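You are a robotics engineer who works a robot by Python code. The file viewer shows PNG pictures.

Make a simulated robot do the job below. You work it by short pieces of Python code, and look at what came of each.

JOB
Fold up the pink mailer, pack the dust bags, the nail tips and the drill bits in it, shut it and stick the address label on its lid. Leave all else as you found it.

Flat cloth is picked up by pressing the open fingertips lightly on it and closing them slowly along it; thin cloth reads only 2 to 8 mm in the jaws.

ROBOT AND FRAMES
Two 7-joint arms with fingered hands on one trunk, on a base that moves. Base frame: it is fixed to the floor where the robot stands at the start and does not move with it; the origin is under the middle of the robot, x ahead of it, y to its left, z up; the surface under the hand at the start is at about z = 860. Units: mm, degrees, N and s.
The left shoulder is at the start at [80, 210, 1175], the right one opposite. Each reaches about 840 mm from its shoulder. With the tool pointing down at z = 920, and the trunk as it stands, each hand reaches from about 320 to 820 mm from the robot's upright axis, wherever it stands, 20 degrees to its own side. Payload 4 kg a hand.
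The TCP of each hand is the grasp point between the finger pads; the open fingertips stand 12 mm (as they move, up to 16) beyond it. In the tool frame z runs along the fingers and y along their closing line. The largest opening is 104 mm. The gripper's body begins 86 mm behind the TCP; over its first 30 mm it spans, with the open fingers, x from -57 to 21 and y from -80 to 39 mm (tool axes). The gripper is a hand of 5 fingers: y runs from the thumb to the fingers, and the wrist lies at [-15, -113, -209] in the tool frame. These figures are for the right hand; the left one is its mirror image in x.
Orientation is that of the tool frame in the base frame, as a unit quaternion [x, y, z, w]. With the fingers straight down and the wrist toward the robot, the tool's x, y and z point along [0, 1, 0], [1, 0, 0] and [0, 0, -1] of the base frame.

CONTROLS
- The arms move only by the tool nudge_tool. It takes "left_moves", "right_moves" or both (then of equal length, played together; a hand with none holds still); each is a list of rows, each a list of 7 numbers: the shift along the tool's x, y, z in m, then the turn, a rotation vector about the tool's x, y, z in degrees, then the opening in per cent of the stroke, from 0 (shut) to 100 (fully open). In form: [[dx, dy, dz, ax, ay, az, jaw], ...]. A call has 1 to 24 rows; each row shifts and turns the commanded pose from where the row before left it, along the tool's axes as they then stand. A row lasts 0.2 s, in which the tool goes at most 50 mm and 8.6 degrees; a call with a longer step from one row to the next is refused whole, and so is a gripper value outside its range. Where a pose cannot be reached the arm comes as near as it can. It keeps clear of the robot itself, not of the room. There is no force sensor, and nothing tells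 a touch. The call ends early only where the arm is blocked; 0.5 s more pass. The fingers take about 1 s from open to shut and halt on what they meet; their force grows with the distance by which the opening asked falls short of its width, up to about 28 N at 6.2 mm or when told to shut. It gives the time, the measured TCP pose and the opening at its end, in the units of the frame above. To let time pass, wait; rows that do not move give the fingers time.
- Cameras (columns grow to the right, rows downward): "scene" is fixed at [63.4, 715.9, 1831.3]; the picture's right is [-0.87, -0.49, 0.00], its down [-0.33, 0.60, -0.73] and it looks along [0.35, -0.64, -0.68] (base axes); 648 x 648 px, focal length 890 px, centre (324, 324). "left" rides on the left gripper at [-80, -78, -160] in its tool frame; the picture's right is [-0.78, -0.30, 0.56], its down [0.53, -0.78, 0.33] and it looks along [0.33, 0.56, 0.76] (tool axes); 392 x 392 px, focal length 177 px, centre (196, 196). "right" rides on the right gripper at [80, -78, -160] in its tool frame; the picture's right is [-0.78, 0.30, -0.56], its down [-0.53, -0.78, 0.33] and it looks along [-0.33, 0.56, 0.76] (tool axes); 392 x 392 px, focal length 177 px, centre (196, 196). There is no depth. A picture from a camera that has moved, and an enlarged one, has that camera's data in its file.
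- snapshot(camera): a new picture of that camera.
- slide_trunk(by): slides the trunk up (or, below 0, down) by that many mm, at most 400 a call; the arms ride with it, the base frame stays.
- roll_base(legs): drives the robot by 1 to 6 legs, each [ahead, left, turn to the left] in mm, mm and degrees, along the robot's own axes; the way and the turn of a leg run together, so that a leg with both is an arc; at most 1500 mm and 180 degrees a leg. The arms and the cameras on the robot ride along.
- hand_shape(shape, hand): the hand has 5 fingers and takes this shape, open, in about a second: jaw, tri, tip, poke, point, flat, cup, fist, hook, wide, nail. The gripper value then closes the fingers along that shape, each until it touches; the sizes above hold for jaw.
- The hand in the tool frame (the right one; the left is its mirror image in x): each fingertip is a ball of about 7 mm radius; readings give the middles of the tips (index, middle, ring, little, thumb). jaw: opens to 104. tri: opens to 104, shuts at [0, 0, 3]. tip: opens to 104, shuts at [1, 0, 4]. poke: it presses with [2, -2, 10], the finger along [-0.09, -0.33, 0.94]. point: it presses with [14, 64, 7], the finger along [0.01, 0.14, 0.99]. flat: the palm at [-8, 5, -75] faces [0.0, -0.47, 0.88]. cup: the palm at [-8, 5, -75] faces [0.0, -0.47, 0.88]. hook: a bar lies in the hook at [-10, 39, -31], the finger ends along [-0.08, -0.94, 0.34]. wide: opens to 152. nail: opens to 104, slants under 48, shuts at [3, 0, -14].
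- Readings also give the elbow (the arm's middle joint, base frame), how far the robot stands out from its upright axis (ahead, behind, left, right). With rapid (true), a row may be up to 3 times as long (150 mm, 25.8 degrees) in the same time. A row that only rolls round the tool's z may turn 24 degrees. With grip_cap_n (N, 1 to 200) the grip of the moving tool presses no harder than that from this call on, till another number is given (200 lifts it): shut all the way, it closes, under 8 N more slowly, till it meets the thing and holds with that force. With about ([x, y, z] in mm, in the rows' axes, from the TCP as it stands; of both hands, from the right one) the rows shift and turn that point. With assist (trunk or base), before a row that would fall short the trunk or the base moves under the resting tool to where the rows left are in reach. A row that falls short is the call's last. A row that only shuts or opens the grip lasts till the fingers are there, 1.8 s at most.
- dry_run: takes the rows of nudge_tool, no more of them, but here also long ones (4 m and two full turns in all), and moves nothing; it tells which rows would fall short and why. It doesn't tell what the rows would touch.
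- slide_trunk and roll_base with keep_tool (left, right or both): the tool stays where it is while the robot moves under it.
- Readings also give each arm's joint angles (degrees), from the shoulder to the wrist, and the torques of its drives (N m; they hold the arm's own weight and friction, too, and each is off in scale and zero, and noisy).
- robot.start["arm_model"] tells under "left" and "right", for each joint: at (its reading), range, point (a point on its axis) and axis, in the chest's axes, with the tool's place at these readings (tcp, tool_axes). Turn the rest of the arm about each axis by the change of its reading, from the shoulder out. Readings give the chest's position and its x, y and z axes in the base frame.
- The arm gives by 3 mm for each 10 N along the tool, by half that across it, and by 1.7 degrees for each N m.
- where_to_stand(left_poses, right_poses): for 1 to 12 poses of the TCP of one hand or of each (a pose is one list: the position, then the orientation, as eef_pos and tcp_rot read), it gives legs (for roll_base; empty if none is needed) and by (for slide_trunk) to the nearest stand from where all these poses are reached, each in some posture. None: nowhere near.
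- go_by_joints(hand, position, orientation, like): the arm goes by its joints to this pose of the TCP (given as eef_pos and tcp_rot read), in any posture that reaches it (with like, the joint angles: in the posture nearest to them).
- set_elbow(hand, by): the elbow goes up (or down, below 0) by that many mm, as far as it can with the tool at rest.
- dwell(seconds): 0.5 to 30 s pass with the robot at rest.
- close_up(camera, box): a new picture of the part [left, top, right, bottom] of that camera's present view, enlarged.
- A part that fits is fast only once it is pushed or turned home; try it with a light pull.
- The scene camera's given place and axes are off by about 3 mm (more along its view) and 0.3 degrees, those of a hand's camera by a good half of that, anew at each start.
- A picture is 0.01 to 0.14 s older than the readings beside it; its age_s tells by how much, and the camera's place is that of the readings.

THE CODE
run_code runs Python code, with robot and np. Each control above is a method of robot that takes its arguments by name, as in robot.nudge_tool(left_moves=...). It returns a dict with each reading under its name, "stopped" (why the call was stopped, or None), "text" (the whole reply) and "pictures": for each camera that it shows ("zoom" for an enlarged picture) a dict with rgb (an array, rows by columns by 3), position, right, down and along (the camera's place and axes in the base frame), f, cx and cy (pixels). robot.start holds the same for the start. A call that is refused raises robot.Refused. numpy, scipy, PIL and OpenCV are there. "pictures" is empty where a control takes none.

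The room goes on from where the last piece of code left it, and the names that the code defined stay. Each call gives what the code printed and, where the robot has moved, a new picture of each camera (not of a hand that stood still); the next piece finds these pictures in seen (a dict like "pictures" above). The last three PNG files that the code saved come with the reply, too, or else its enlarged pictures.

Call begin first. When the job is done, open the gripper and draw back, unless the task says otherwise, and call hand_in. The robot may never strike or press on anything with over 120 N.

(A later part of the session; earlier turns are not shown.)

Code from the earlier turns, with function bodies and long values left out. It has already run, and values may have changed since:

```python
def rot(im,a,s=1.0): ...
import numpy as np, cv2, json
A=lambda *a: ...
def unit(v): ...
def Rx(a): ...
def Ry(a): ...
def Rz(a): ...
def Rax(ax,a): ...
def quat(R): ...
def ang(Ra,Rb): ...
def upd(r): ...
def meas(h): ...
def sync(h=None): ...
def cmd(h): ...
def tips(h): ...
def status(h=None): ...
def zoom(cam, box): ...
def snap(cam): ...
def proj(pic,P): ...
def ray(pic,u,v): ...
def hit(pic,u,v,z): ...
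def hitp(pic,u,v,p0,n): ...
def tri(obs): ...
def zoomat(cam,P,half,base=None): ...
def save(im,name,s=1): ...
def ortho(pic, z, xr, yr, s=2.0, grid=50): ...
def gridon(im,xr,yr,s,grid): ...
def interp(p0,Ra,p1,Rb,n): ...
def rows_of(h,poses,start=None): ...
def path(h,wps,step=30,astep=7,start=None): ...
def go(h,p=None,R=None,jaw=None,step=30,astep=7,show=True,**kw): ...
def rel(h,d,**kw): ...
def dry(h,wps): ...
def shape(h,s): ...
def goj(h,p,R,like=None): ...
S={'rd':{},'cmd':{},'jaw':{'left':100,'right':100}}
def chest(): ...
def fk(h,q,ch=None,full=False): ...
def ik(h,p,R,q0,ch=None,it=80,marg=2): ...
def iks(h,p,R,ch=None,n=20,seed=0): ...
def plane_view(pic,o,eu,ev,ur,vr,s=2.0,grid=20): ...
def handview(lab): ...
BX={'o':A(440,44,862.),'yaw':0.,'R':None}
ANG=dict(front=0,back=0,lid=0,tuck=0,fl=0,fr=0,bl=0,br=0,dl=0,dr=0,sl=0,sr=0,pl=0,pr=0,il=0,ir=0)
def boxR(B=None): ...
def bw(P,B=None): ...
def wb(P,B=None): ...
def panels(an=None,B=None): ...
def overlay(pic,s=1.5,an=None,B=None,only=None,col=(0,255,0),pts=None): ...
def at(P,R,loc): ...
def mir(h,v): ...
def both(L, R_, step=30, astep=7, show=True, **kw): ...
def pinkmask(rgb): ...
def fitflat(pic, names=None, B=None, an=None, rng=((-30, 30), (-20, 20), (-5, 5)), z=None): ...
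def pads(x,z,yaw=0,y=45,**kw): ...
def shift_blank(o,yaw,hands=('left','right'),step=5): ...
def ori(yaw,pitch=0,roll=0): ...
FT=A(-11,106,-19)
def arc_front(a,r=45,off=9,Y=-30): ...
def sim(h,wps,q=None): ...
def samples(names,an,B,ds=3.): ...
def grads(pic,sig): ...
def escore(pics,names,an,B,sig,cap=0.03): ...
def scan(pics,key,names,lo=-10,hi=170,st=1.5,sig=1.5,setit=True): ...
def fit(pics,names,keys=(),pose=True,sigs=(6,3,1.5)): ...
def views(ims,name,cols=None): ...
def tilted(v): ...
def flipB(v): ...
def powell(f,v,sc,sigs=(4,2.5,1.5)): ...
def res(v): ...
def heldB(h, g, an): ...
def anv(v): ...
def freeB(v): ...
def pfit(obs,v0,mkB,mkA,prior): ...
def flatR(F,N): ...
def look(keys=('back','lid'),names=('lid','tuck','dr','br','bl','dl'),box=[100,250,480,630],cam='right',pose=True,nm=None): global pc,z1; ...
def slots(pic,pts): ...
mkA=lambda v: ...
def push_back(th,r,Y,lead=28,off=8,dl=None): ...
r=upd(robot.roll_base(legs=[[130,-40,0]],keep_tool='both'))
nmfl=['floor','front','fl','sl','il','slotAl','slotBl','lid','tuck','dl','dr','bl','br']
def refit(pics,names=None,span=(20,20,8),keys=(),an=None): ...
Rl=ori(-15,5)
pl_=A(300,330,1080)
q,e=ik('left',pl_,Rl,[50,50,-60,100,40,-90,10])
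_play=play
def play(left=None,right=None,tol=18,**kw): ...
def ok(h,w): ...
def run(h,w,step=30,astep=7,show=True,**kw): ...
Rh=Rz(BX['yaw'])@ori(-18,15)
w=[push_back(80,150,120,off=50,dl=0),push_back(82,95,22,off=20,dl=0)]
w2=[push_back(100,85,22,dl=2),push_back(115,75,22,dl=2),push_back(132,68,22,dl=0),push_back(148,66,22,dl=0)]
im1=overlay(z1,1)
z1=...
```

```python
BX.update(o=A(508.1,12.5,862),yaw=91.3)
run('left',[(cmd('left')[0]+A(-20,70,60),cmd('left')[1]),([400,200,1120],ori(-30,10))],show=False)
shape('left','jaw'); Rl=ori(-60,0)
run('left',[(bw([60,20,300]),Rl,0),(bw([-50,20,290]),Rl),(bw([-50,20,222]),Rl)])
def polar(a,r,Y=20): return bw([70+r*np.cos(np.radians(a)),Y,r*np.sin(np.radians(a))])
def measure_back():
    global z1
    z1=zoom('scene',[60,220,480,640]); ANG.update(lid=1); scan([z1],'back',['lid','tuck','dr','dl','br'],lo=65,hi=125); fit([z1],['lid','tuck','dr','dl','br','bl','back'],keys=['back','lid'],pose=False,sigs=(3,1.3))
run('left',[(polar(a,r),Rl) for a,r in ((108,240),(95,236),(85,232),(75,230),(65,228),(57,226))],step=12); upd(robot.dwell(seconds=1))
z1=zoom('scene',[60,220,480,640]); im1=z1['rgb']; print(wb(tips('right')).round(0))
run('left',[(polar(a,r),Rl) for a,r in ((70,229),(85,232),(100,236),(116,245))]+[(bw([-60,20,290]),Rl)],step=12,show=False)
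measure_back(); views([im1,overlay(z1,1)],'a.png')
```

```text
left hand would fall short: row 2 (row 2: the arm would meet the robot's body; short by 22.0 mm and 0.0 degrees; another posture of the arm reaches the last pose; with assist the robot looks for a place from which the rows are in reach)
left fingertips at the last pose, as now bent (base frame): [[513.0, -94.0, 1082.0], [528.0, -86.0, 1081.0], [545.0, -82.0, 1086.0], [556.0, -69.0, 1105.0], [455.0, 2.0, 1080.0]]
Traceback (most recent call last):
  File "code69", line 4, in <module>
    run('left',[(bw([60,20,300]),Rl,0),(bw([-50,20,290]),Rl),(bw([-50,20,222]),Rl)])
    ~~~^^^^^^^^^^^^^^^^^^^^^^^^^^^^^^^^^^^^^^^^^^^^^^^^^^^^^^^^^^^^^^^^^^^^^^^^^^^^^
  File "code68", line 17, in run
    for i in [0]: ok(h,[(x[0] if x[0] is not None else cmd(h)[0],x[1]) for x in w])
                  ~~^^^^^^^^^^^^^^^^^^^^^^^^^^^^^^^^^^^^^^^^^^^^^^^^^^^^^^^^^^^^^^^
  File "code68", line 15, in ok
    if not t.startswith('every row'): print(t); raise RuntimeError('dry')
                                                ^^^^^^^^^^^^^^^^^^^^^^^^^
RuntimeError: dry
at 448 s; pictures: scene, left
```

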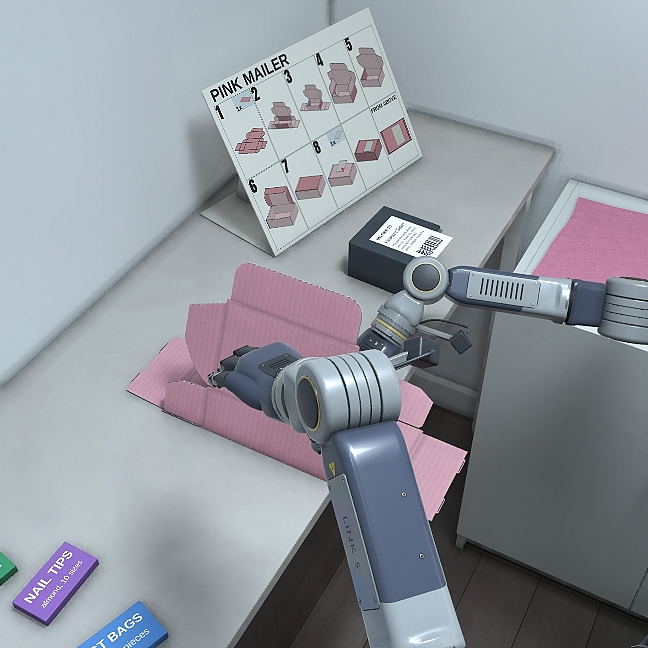

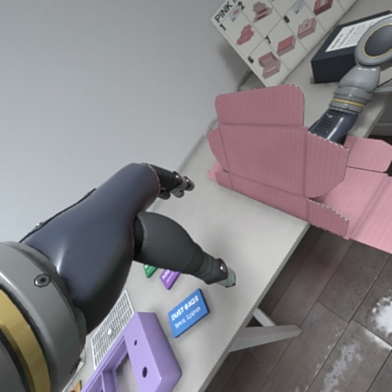

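```python
Rl=ori(-70,20); LF=A(5,38,4)
def polar(a,r,Y=20): return at(bw([70+r*np.cos(np.radians(a)),Y,r*np.sin(np.radians(a))]),Rl,LF)
def measure_back():
    global z1
    z1=zoom('scene',[60,220,480,640]); ANG.update(lid=1); scan([z1],'back',['lid','tuck','dr','dl','br'],lo=65,hi=125); fit([z1],['lid','tuck','dr','dl','br','bl','back'],keys=['back','lid'],pose=False,sigs=(3,1.3))
w=[(at(bw([60,20,295]),Rl,LF),Rl,60),(at(bw([-48,20,295]),Rl,LF),Rl),(at(bw([-48,20,218]),Rl,LF),Rl)]
w2=[(polar(a,r),Rl) for a,r in ((108,240),(95,238),(85,236),(75,235),(65,234),(57,233))]
ok('left',w+w2)
run('left',w); run('left',w2,step=12); upd(robot.dwell(seconds=1))
z1=zoom('scene',[60,220,480,640]); im1=z1['rgb']; print(wb(tips('right')).round(0))
run('left',[(polar(a,r),Rl) for a,r in ((70,235),(85,238),(100,242),(112,250))]+[(at(bw([-30,20,300]),Rl,LF),Rl)],step=12,show=False)
measure_back(); views([im1,overlay(z1,1)],'a.png')
```

```text
left pos [ 468.7   -8.3 1078.9] err [-3.1 -5.5  8.1] aerr [-0.6 -0.9 -0.4] open 64.2 jaw q [14.4, 89.7, -58.1, 53.0, 102.0, -66.4, -36.4] elb [206.1, 334.3, 1105.5]
left pos [ 464.8  243.4 1049.1] err [-1.5  1.4  0.9] aerr [ 0.1  0.  -0.1] open 62.3 jaw q [37.6, 84.0, -49.9, 48.3, 108.0, -86.8, -58.6] elb [146.6, 438.1, 1074.4]
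[[ 14.  49.   7.]
 [ 18.  23.   5.]
 [  2.   5.   7.]
 [-30.  -7.  12.]
 [-19.  90.  17.]]
back [(68.0, 0.37), (80.0, 0.36), (90.5, 0.17)]
fit [508.1  12.5 862. ] 91.3 {'back': 60.1, 'lid': 14.4} 0.46
at 464 s; pictures: scene, left, a.png
```

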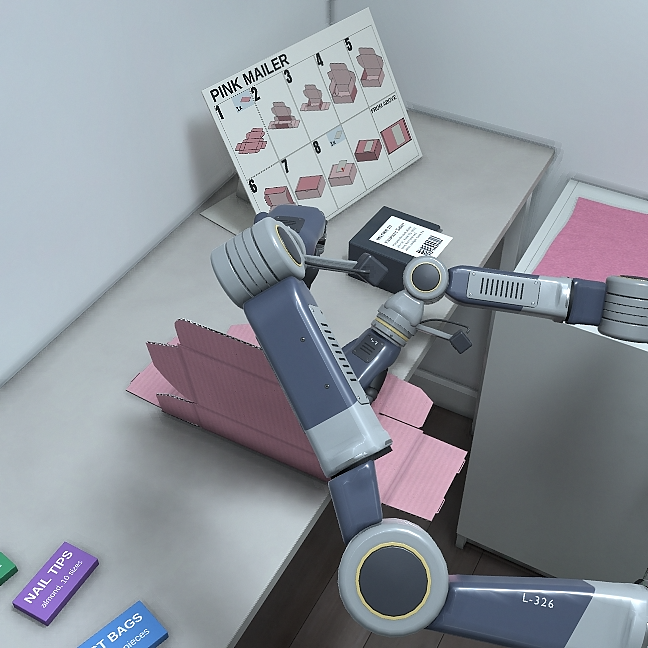

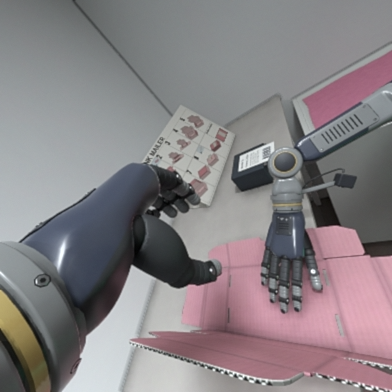

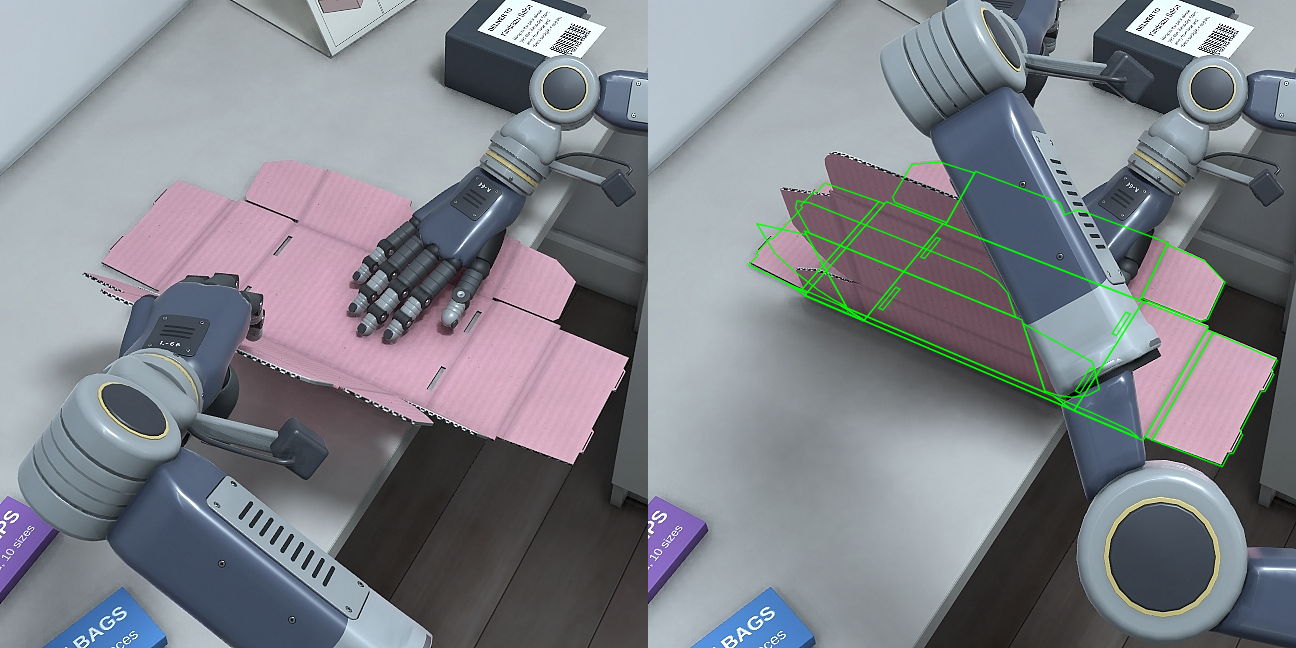

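```python
ANG.update(back=81,lid=-1); pl=snap('left')
fit([z1],['lid','tuck','dr','br','back'],keys=['back','lid'],pose=False,sigs=(3,1.3))
fit([z1],['floor','front','fl','fr','sl','il','ir','sr'],keys=['front'],sigs=(3,1.3))
fit([z1],['lid','tuck','dr','br','back'],keys=['back','lid'],pose=False,sigs=(3,1.3))
zl=zoom('left',[120,120,392,392])
views([overlay(z1,1),overlay(zl,1.65)],'a.png')
```

```text
fit [508.1  12.5 862. ] 91.3 {'back': 82.0, 'lid': -0.8} 0.56
fit [508.2  10.2 862. ] 90.9 {'front': 21.0} 0.37
fit [508.2  10.2 862. ] 90.9 {'back': 79.8, 'lid': 1.4} 0.56
at 464 s; pictures: a.png
```

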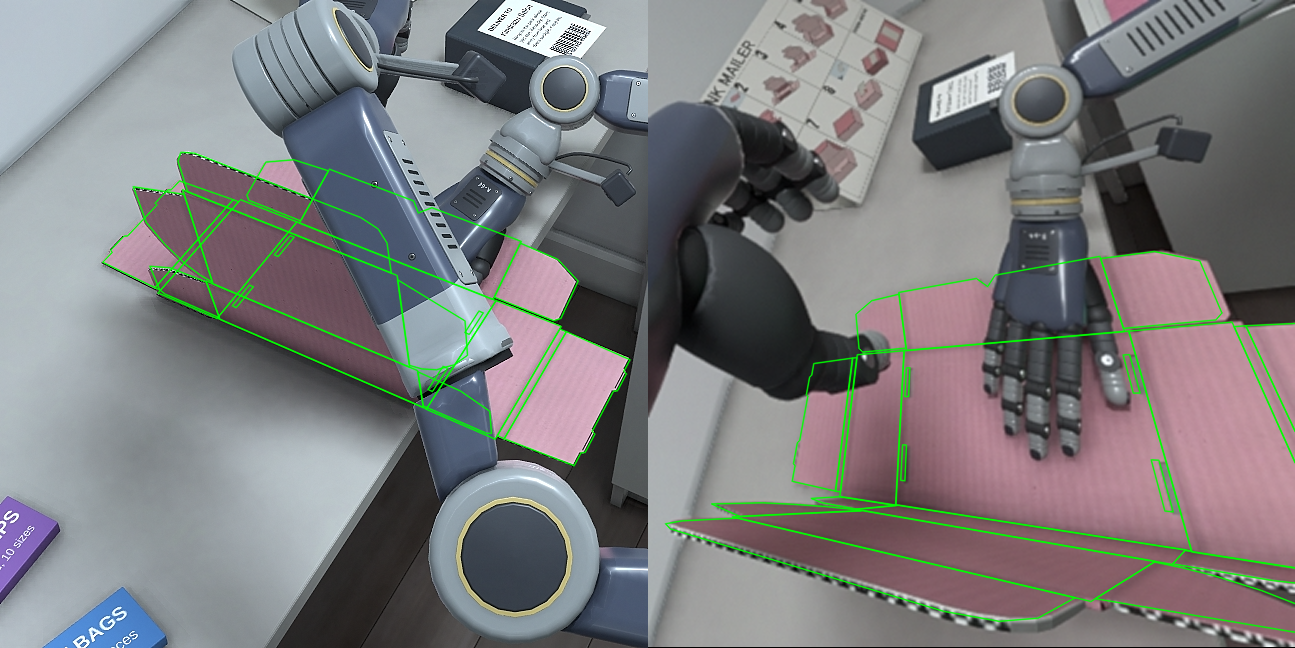

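```python
BX.update(o=A(508.1,11.5,862),yaw=91.1)
run('left',[(at(bw([170,60,320]),Rl,LF),Rl),([370,290,1090],ori(-25,15))],show=False); shape('left','flat')
w=[push_back(80,150,120,off=50,dl=0),push_back(80,95,22,off=20,dl=0)]
run('left',w)
def bend_back(th,dw):
    run('left',[push_back(100,85,22,dl=2),push_back(th,72,22,dl=1)],step=6,astep=3,show=False); upd(robot.dwell(seconds=dw))
    run('left',[push_back(100,85,22,dl=0),push_back(80,100,22,off=22,dl=0)],step=8,astep=4,show=False)
    measure_back()
def measure_back():
    global z1
    z1=zoom('scene',[100,250,480,630]); ANG.update(lid=1); scan([z1],'back',['lid','tuck','dr','dl','br'],lo=75,hi=125); fit([z1],['lid','tuck','dr','dl','br','bl','back'],keys=['back','lid'],pose=False,sigs=(3,1.3))
bend_back(118,6)
if ANG['back']<84: bend_back(123,6)
save(overlay(z1,1),'a.png')
```

```text
left pos [385.1  74.  971.7] err [-2.3  1.7  0.8] aerr [-0.1  0.  -0.1] open 0.0 flat q [62.7, 21.0, -78.5, 100.4, 87.4, -17.5, 34.5] elb [-50.6, 342.2, 838.3]
back [(82.5, 0.56), (94.5, 0.26), (124.5, 0.09)]
fit [508.1  11.5 862. ] 91.1 {'back': 80.8, 'lid': 2.9} 0.59
back [(90.0, 0.63), (108.0, 0.23), (118.5, 0.1)]
fit [508.1  11.5 862. ] 91.1 {'back': 87.7, 'lid': 3.3} 0.6
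at 499 s; pictures: scene, left, a.png
```

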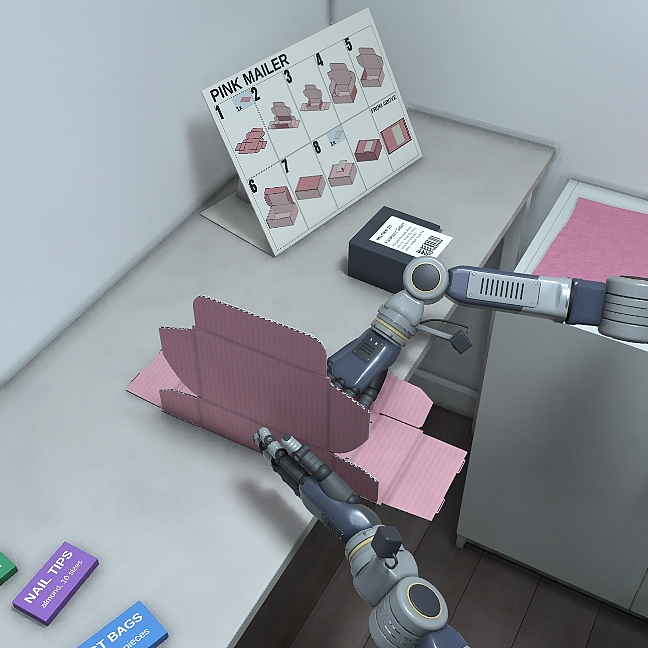

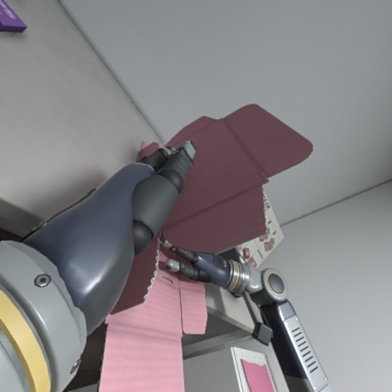

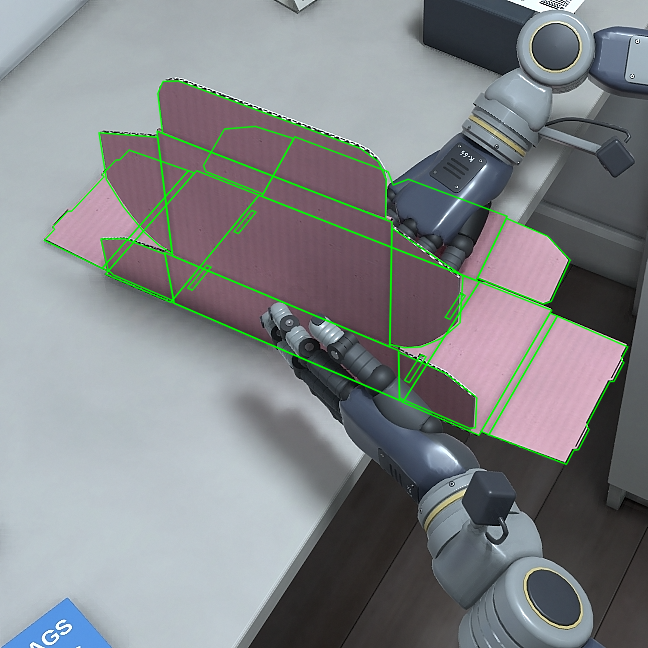

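```python
run('left',[(cmd('left')[0]+A(-80,50,30),cmd('left')[1]),([250,230,1040],ori(-10,15))],show=False)
shape('left','tip')
Rp=ori(62,18)
run('right',[(cmd('right')[0]+A(0,0,30),cmd('right')[1]),(at(bw([-150,-5,70]),Rp,FT),Rp)],step=15,show=False)
shape('right','flat')
Rl=ori(1,0,10)
print((Rl@A(0,0,-100)).round(0))
run('left',[([230,40,1000],Rl,100),(bw([8,15,90]),Rl),(bw([8,15,22]),Rl)],show=False)
run('left',[(bw([8,15,3]),Rl)],step=4); print(wb(tips('left')).round(0),S['rd']['left_joint torques'])
run('right',[(at(bw([-150,5,12]),Rp,FT),Rp)],step=10); print(wb(tips('right')).round(0))
pl=snap('left'); save(overlay(pl,2),'a.png')
```

```text
[  0. -17.  98.]
left pos [491.9  19.1 869.9] err [-1.  -0.1  4.9] aerr [ 0.2 -0.1 -0.2] open 93.3 tip q [-2.3, 88.9, -97.2, 52.5, 56.1, -71.8, 60.6] elb [221.0, 254.6, 1113.8]
[[  8. -44.   7.]
 [  8.  21.  56.]
 [ 22.  24.  66.]
 [ 33.  24.  74.]
 [  9.  76.   7.]] [0.36, 9.27, 1.57, 0.08, 0.2, -0.25, 0.03]
right pos [ 448.8 -218.5  825. ] err [-2.9 -1.3  1.8] aerr [-0.1  0.2  0.2] open 96.0 flat q [48.0, 61.5, -62.8, 53.8, 102.9, -70.7, -72.5] elb [78.8, -377.6, 968.6]
[[-150.   34.   16.]
 [-153.    9.    9.]
 [-170.   -7.   16.]
 [-203.  -13.   20.]
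 [-174.   80.   25.]]
at 517 s; pictures: scene, right, left, a.png
```

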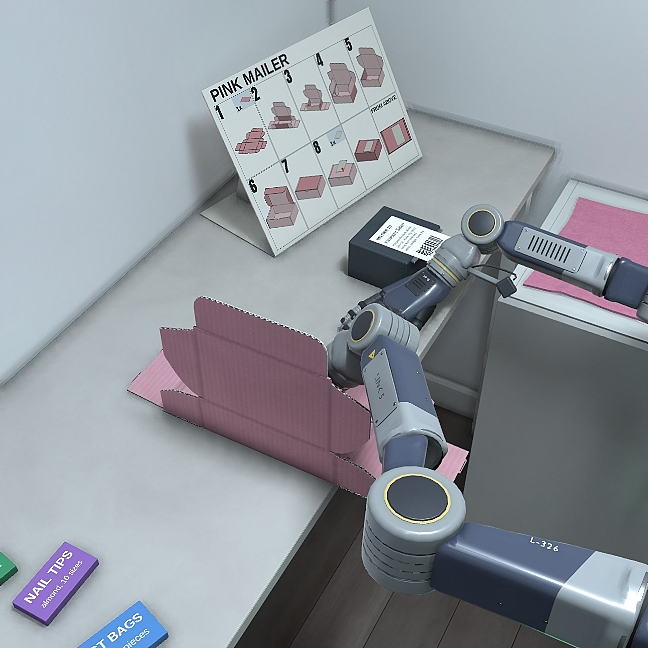

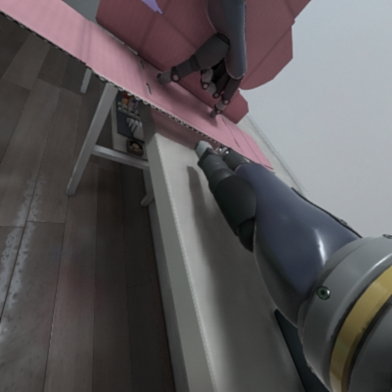

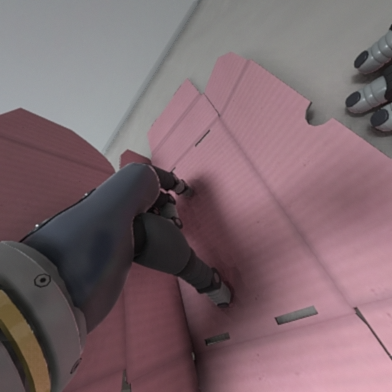

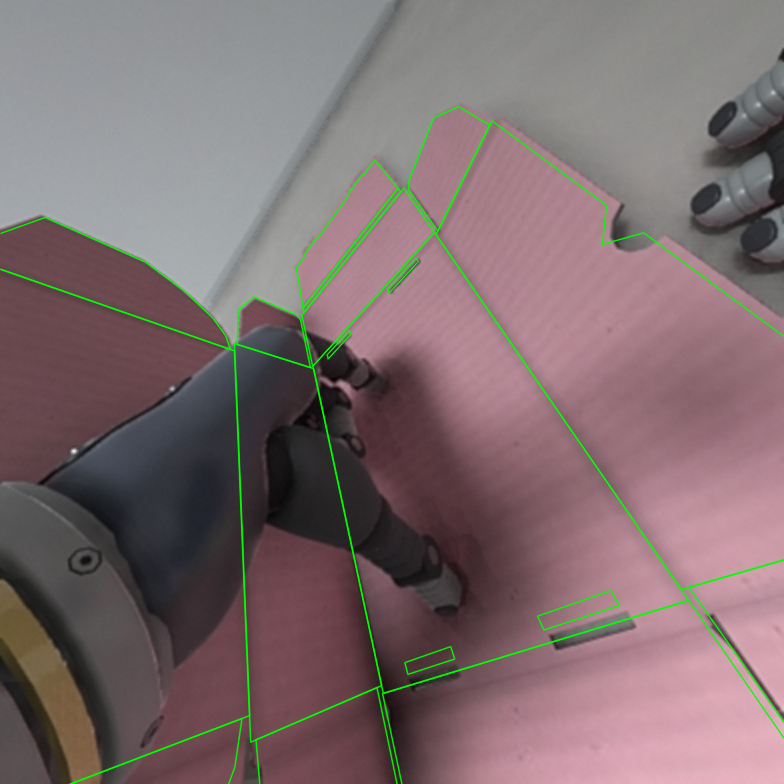

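```python
SCOFF=A(-4.5,0,0)
_zoom=zoom; _snap=snap
def zoom(cam,box):
    p=_zoom(cam,box)
    if cam=='scene': p['position']=p['position']+SCOFF
    return p
def snap(cam):
    p=_snap(cam)
    if cam=='scene': p['position']=p['position']+SCOFF
    return p
BX['o']=BX['o']+SCOFF
def pf(a,r=52,Y=20,off=8): return (at(arc_front(a,r,off,Y),Rp,FT),Rp)
run('right',[(at(bw([-145,20,6]),Rp,FT),Rp),(at(bw([-121,20,6]),Rp,FT),Rp)],step=4); print(wb(tips('right')).round(0))
run('right',[pf(a) for a in (25,35,45,55,65,75,85,95)],step=5); status('left'); print(wb(tips('right')).round(0),wb(tips('left')).round(0))
pl=snap('left'); pr=snap('right'); ANG['front']=85
views([overlay(pl,1.8),overlay(pr,1.8)],'a.png')
```

```text
right pos [ 427.3 -187.8  819.4] err [-4.3  0.7  2.2] aerr [ 0.1  0.1 -0. ] open 0.2 flat q [51.1, 57.8, -65.9, 63.5, 99.8, -67.1, -67.0] elb [60.3, -379.4, 949.3]
[[-119.   49.   10.]
 [-121.   25.    6.]
 [-139.    9.   11.]
 [-172.    3.   14.]
 [-143.   97.   19.]]
right pos [ 427.4 -142.7  867.9] err [-3.3 -1.7  4.2] aerr [ 0.3 -0.1 -0.5] open 0.2 flat q [48.9, 60.9, -66.1, 71.5, 97.6, -64.6, -54.9] elb [74.3, -380.8, 965.2]
left pos [493.6  22.4 871.3] err [0.7 3.2 6.3] aerr [ 0.2 -1.7  0.2] open 92.3 tip q [-1.9, 88.8, -97.9, 53.4, 54.4, -71.4, 62.5] elb [219.2, 255.6, 1114.6]
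[[ -72.   49.   73.]
 [ -78.   24.   50.]
 [ -95.    8.   60.]
 [-128.    2.   63.]
 [ -98.   96.   68.]] [[ 12. -42.   7.]
 [ 11.  16.  57.]
 [ 26.  19.  67.]
 [ 36.  20.  75.]
 [ 10.  74.   9.]]
at 527 s; pictures: scene, right, a.png
```

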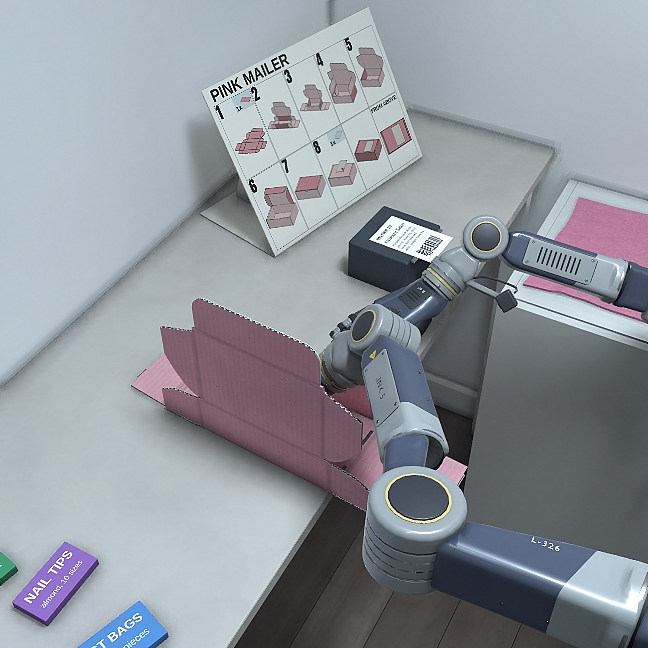

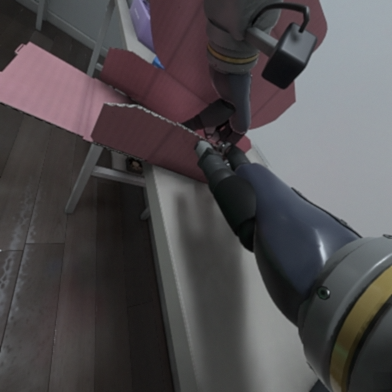

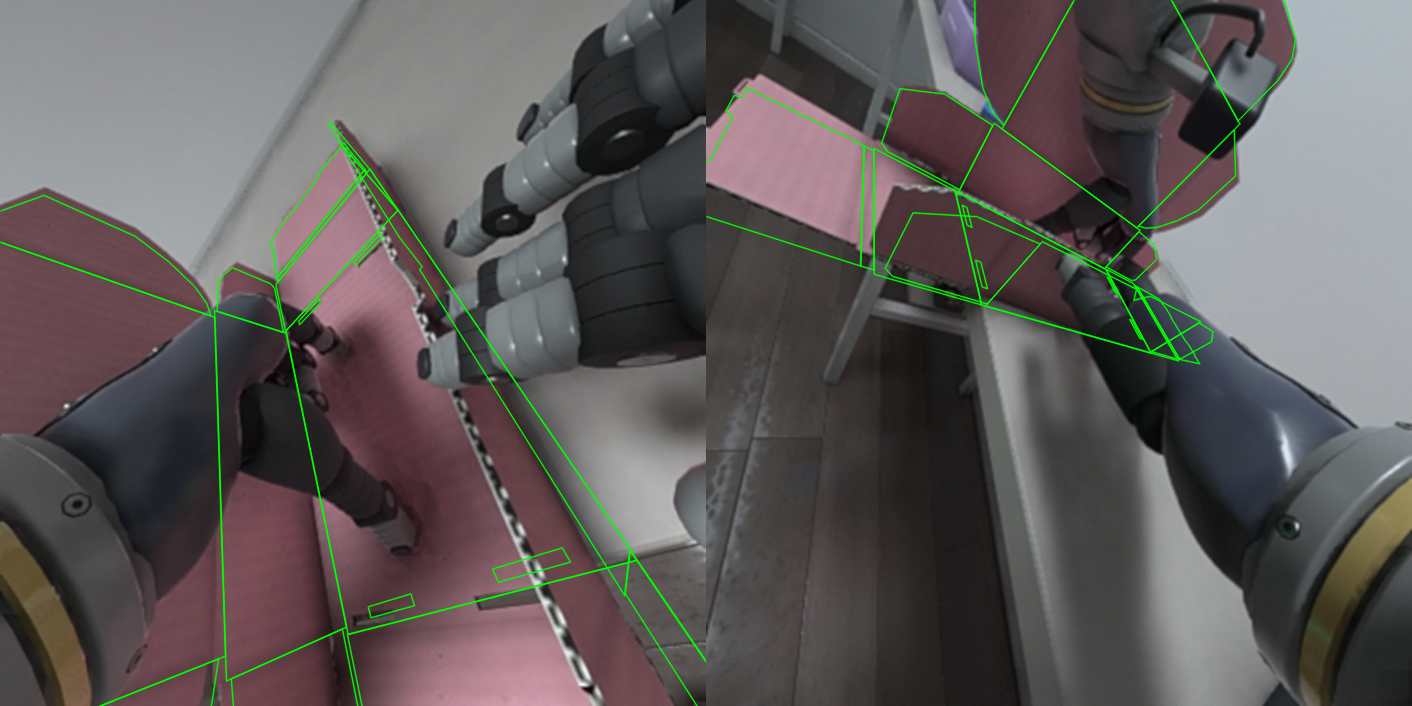

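```python
z1=zoom('scene',[100,250,480,630])
nm2=['back','lid','tuck','dl','dr','br','bl','ir','slotAl','slotBl','slotAr','il']
refit([z1,pl,pr],nm2,span=(9,9,4),keys=['back']); scan([pl,pr],'front',['front','fl','fr'],lo=60,hi=110)
run('right',[pf(a,48,15) for a in (100,110,120,130)],step=5); upd(robot.dwell(seconds=5)); print(wb(tips('right')).round(0),wb(tips('left')).round(0))
pl=snap('left'); pr=snap('right'); scan([pl,pr],'front',['front','fl','fr'],lo=95,hi=150)
im1=overlay(pl,1.6)
run('right',[pf(a,48,15) for a in (110,90,70)]+[(at(bw([-125,15,55]),Rp,FT),Rp)],step=8,show=False)
pl=snap('left'); pr=snap('right'); z1=zoom('scene',[100,250,480,630]); refit([z1,pl,pr],nm2,span=(6,6,3),keys=['back']); scan([pl,pr],'front',['front','fl','fr'],lo=60,hi=120)
views([im1,overlay(pl,1.6),overlay(pr,1.6)],'a.png')
```

```text
fit [502.2  14.8 862. ] 87.0 {'back': 86.8} 0.38
front [(85.5, 0.5)]
right pos [ 427.6 -111.9  856.3] err [-3.  -3.6  3.2] aerr [ 0.5 -0.2 -0.5] open 0.2 flat q [46.5, 59.3, -68.1, 72.7, 95.5, -60.5, -52.7] elb [80.1, -371.6, 961.0]
[[ -48.   42.   49.]
 [ -50.   18.   46.]
 [ -68.    1.   48.]
 [-100.   -7.   51.]
 [ -77.   88.   56.]] [[ 10. -42.   6.]
 [  6.  15.  57.]
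 [ 20.  19.  67.]
 [ 30.  20.  75.]
 [  3.  67.   7.]]
front [(131.0, 0.46), (99.5, 0.31)]
fit [502.2  14.7 862. ] 87.1 {'back': 86.8} 0.39
front [(97.5, 0.59), (79.5, 0.57), (118.5, 0.42)]
at 543 s; pictures: scene, right, left, a.png
```

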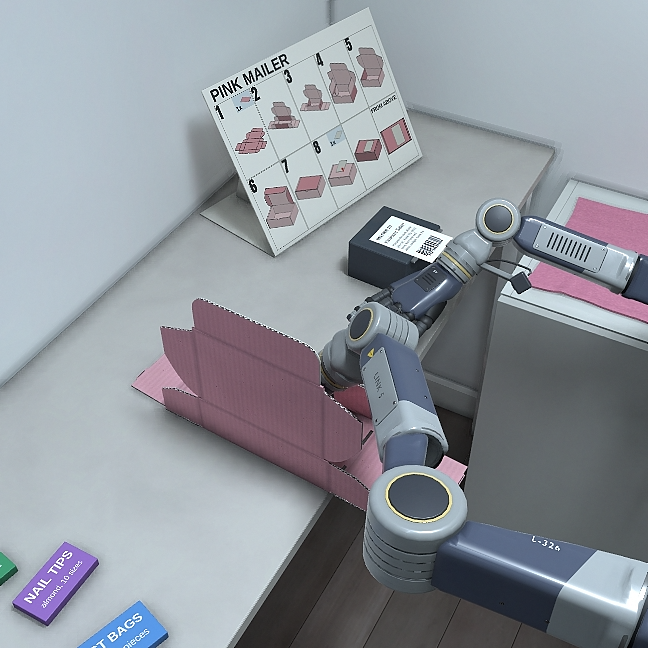

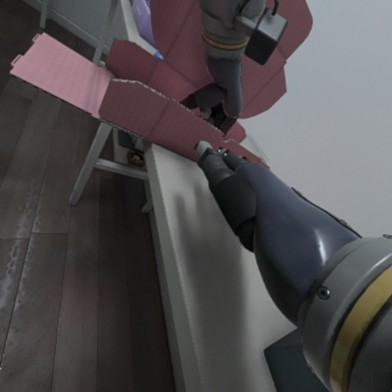

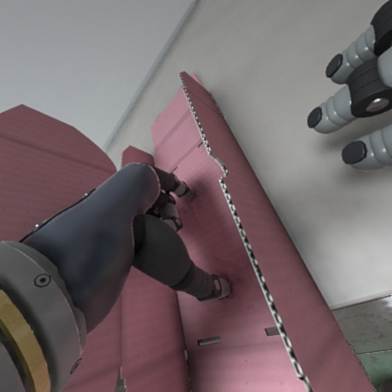

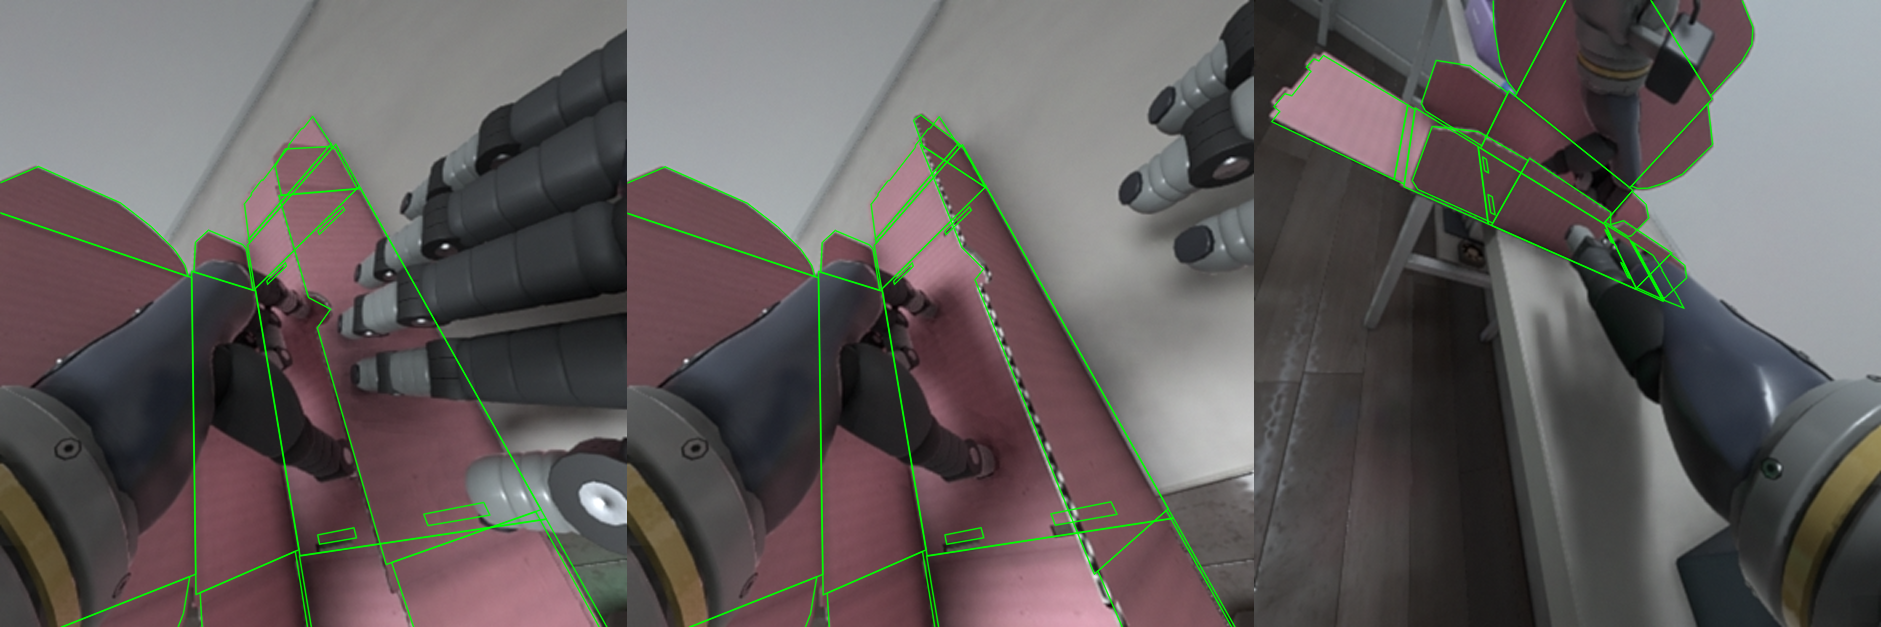

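```python
run('right',[(cmd('right')[0]+A(-20,-40,60),Rp)],show=False); shape('right','jaw')
Rq=ori(78,28); RF=A(-8,35.5,4)
run('right',[(at(bw([-110,-15,100]),Rq,RF),Rq,55),(at(bw([-58,-15,92]),Rq,RF),Rq),(at(bw([-58,-15,50]),Rq,RF),Rq)],step=12); print(wb(tips('right')).round(0))
def measure_front(lo=80,hi=110):
    global pl,pr
    pl=snap('left'); pr=snap('right'); scan([pl],'front',['front','fl','fr'],lo=lo,hi=hi,st=1,setit=False); scan([pr],'front',['front','fl'],lo=lo,hi=hi,st=1,setit=False); scan([pl,pr],'front',['front','fl','fr'],lo=lo,hi=hi,st=1)
run('right',[(at(bw([-80,-15,50]),Rq,RF),Rq)],step=5); print(wb(tips('right')).round(0)); measure_front(55,80); im1=overlay(pl,1.6)
run('right',[(at(bw([-56,-15,50]),Rq,RF),Rq)],step=6,show=False); measure_front(81,105)
views([im1,overlay(pl,1.6),overlay(pr,1.6)],'a.png')
```

```text
right pos [497.1 -73.8 902.2] err [-2.4  1.   3.3] aerr [ 0.2 -0.1 -0.1] open 57.0 jaw q [23.6, 70.9, -54.3, 33.7, 114.2, -77.0, -81.9] elb [167.9, -303.7, 1011.0]
[[ -55.    1.   54.]
 [ -57.  -16.   54.]
 [ -62.  -32.   57.]
 [ -68.  -46.   68.]
 [-118.    5.   21.]]
right pos [496.4 -97.3 901.6] err [-2.  -0.5  2.7] aerr [0.  0.  0.1] open 57.0 jaw q [24.6, 71.7, -53.4, 31.1, 114.0, -79.8, -83.9] elb [166.8, -308.7, 1016.3]
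[[ -79.    1.   53.]
 [ -81.  -16.   53.]
 [ -84.  -32.   58.]
 [ -91.  -46.   68.]
 [-142.    5.   20.]]
front [(78.0, 0.31), (71.0, 0.28)]
front [(67.0, 0.65)]
front [(67.0, 0.37)]
front [(81.0, 0.6), (104.0, 0.38)]
front [(81.0, 0.57), (86.0, 0.56), (104.0, 0.51)]
front [(81.0, 0.53), (104.0, 0.4)]
at 556 s; pictures: scene, right, a.png
```

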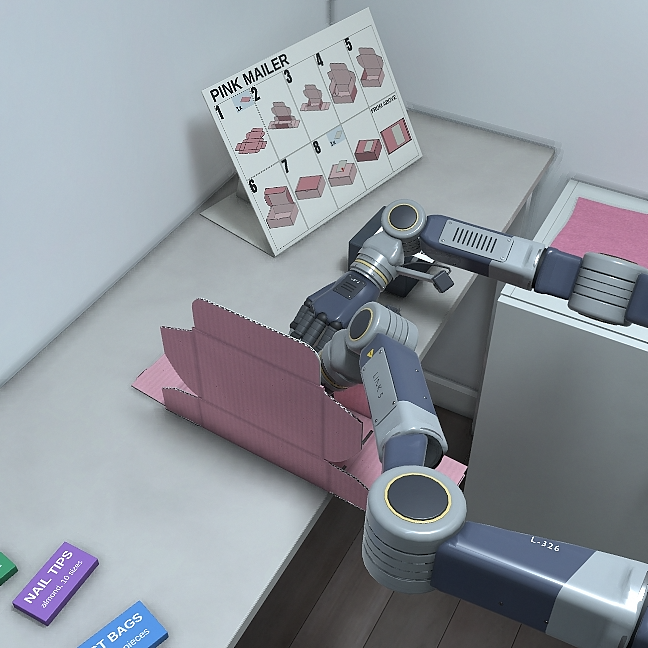

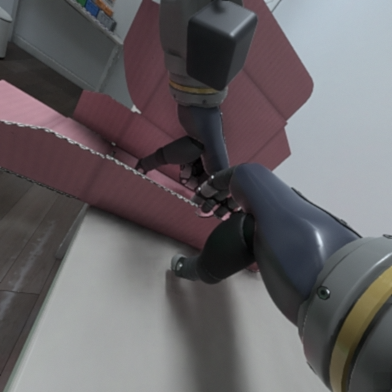

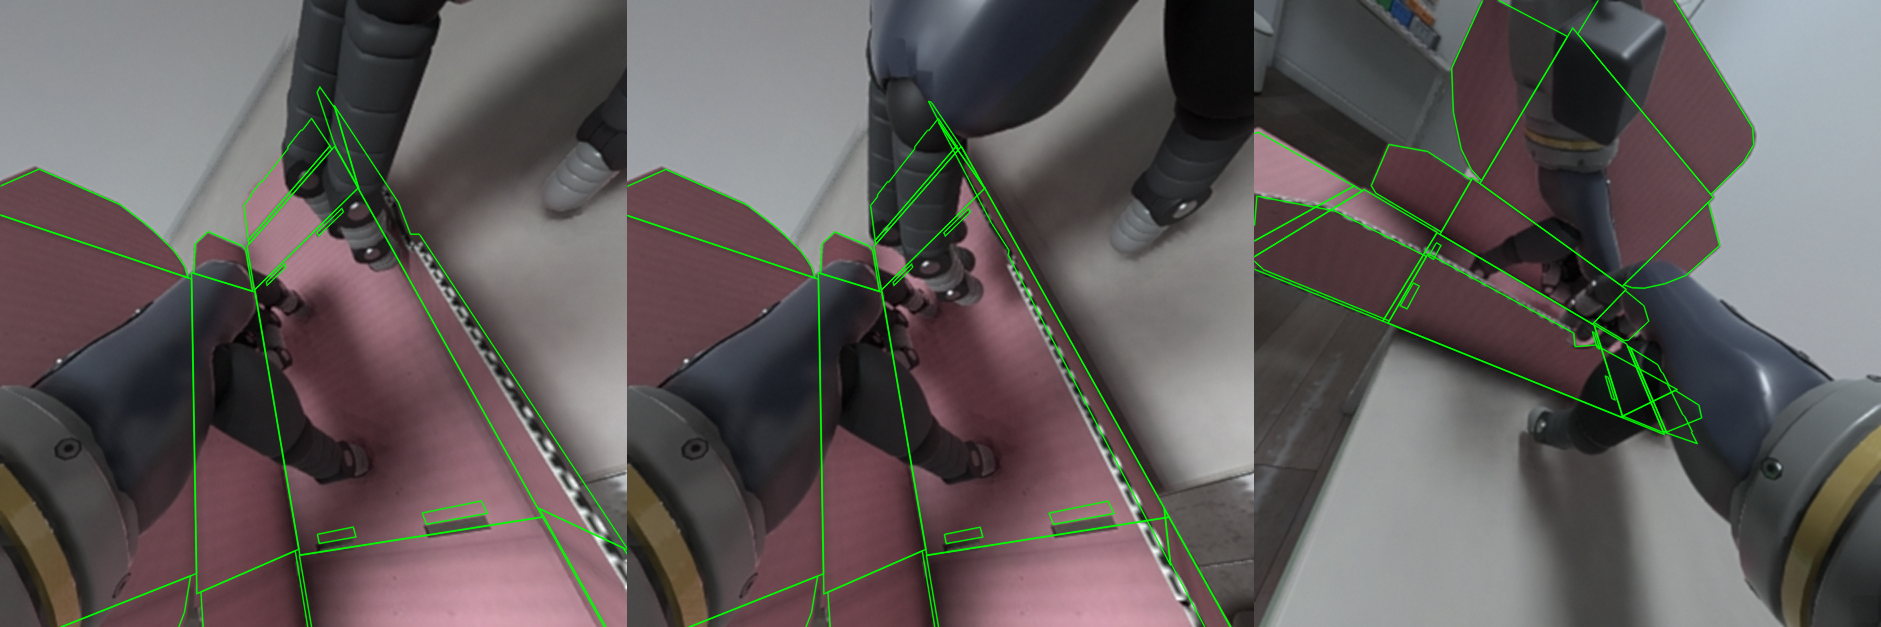

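```python
Rq=ori(80,36); RF=A(-8,28,4)
run('right',[(cmd('right')[0]+A(0,0,42),cmd('right')[1]),(at(bw([-105,12,95]),Rq,RF),Rq,40),(at(bw([-100,12,52]),Rq,RF),Rq)],step=12,show=False)
def pf(a,r=53,Y=12,off=8): return (at(arc_front(a,r,off,Y),Rq,RF),Rq)
run('right',[pf(a) for a in (85,100,112,125)],step=5); upd(robot.dwell(seconds=5)); print(wb(tips('right')).round(0)); measure_front(110,140); im1=overlay(pl,1.6)
run('right',[pf(a) for a in (105,85,70)],step=8,show=False); measure_front(83,105)
views([im1,overlay(pl,1.6),overlay(pr,1.6)],'a.png')
```

```text
right pos [471.5 -54.2 898.7] err [-4.2 -0.2  1.9] aerr [ 0.3  0.  -0.1] open 40.8 jaw q [26.0, 64.4, -52.4, 40.3, 117.9, -76.3, -84.1] elb [147.0, -306.0, 977.4]
[[-45.  30.  49.]
 [-48.  14.  50.]
 [-52.  -2.  53.]
 [-57. -17.  64.]
 [-91.  30.  18.]]
front [(139.0, 0.25), (110.0, 0.19)]
front [(124.0, 0.52)]
front [(129.0, 0.33)]
front [(100.0, 0.66), (83.0, 0.55)]
front [(103.0, 0.56), (84.0, 0.53)]
front [(100.0, 0.55), (83.0, 0.48)]
at 572 s; pictures: scene, right, a.png
```

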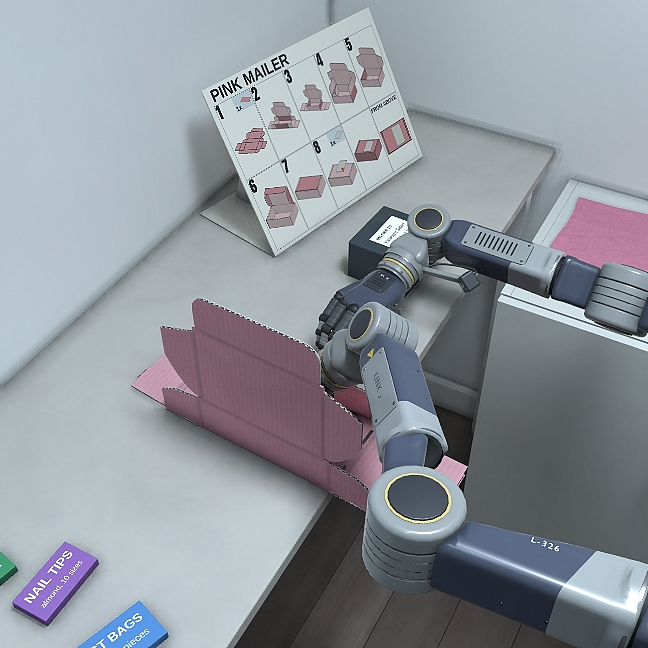

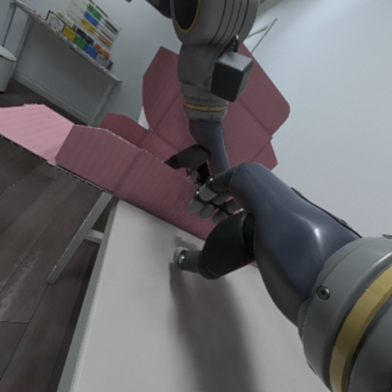

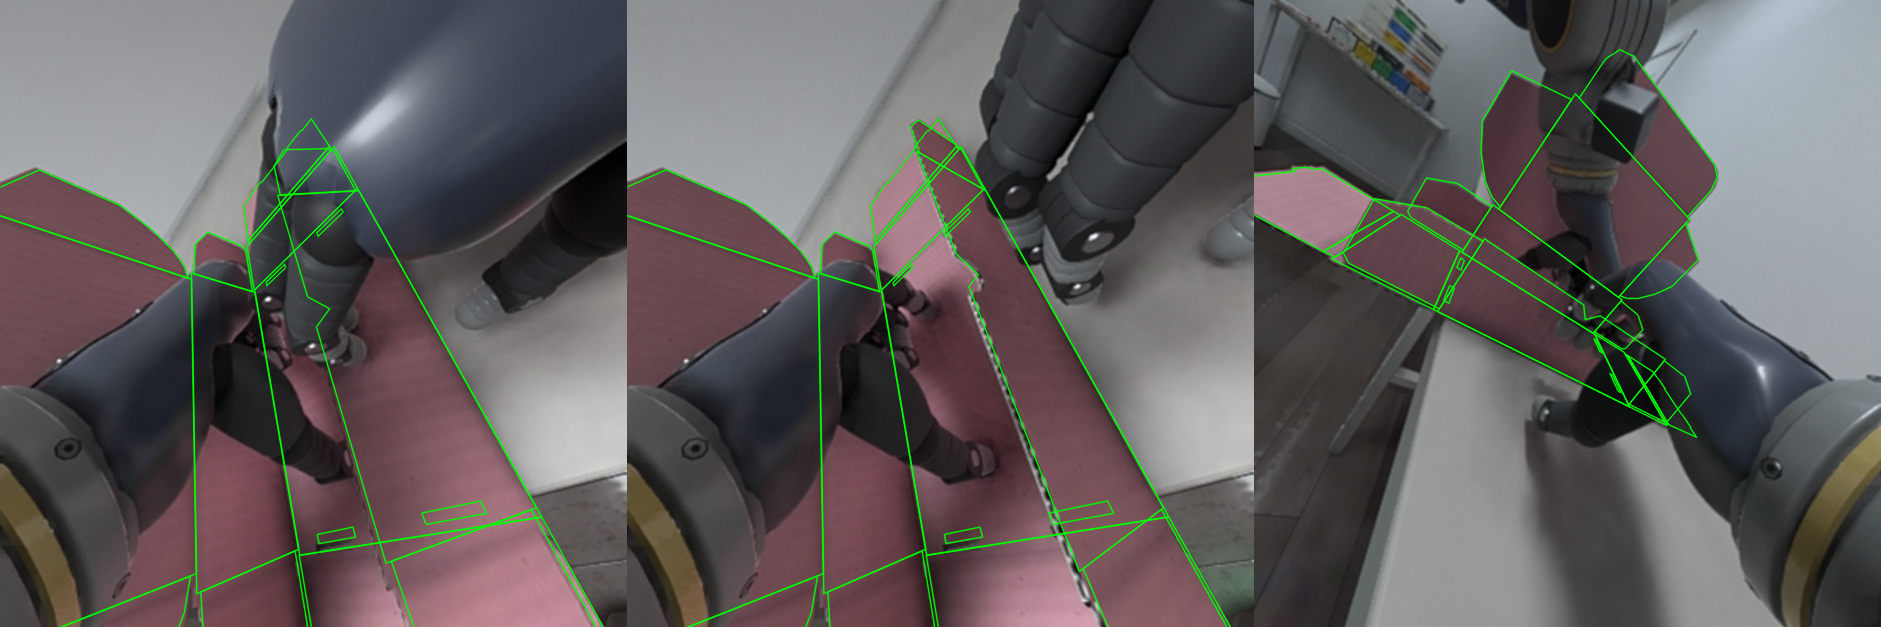

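```python
Rq=ori(78,28); RF=A(-8,35.5,4)
run('right',[(cmd('right')[0]+A(0,-10,40),cmd('right')[1]),(at(bw([-100,-15,97]),Rq,RF),Rq,55),(at(bw([-50,-15,92]),Rq,RF),Rq),(at(bw([-50,-15,50]),Rq,RF),Rq)],step=12,show=False)
def front_top():
    # angle from the corrugated top edge seen by the left camera
    pl=snap('left'); pr=snap('right'); out=[]
    for pic,Ys in((pl,(30,100)),(pr,(30,100))):
        g=cv2.GaussianBlur(pic['rgb'][...,1].astype(np.float32),(0,0),.6); hp=np.abs(g-cv2.GaussianBlur(g,(0,0),2)); hp=cv2.GaussianBlur(hp,(0,0),.8)
        th=np.arange(60,135,.5); s=[]
        for a in th:
            P=bw(np.c_[np.full(40,-70-64*np.cos(np.radians(a))),np.linspace(*Ys,40),np.full(40,64*np.sin(np.radians(a)))])
            s.append(np.median(cv2.remap(hp,*(proj(pic,P).astype(np.float32)-.5).T[:,None,:].copy(),cv2.INTER_LINEAR)))
        out.append(float(th[np.argmax(s)]))
    return out,pl,pr
print(front_top()[0])
for X in (-68,-71,-74):
    run('right',[(at(bw([X,-15,50]),Rq,RF),Rq)],step=5,show=False); a=front_top()[0]
    run('right',[(at(bw([-52,-15,50]),Rq,RF),Rq)],step=6,show=False); b,pl,pr=front_top(); print(X,a,b)
    if b[0]<92: break
ANG['front']=b[0]
views([overlay(pl,1.6),overlay(pr,1.6)],'a.png')
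```

```text
[99.5, 102.5]
-68 [81.5, 80.0] [90.0, 92.0]
at 581 s; pictures: scene, right, a.png
```

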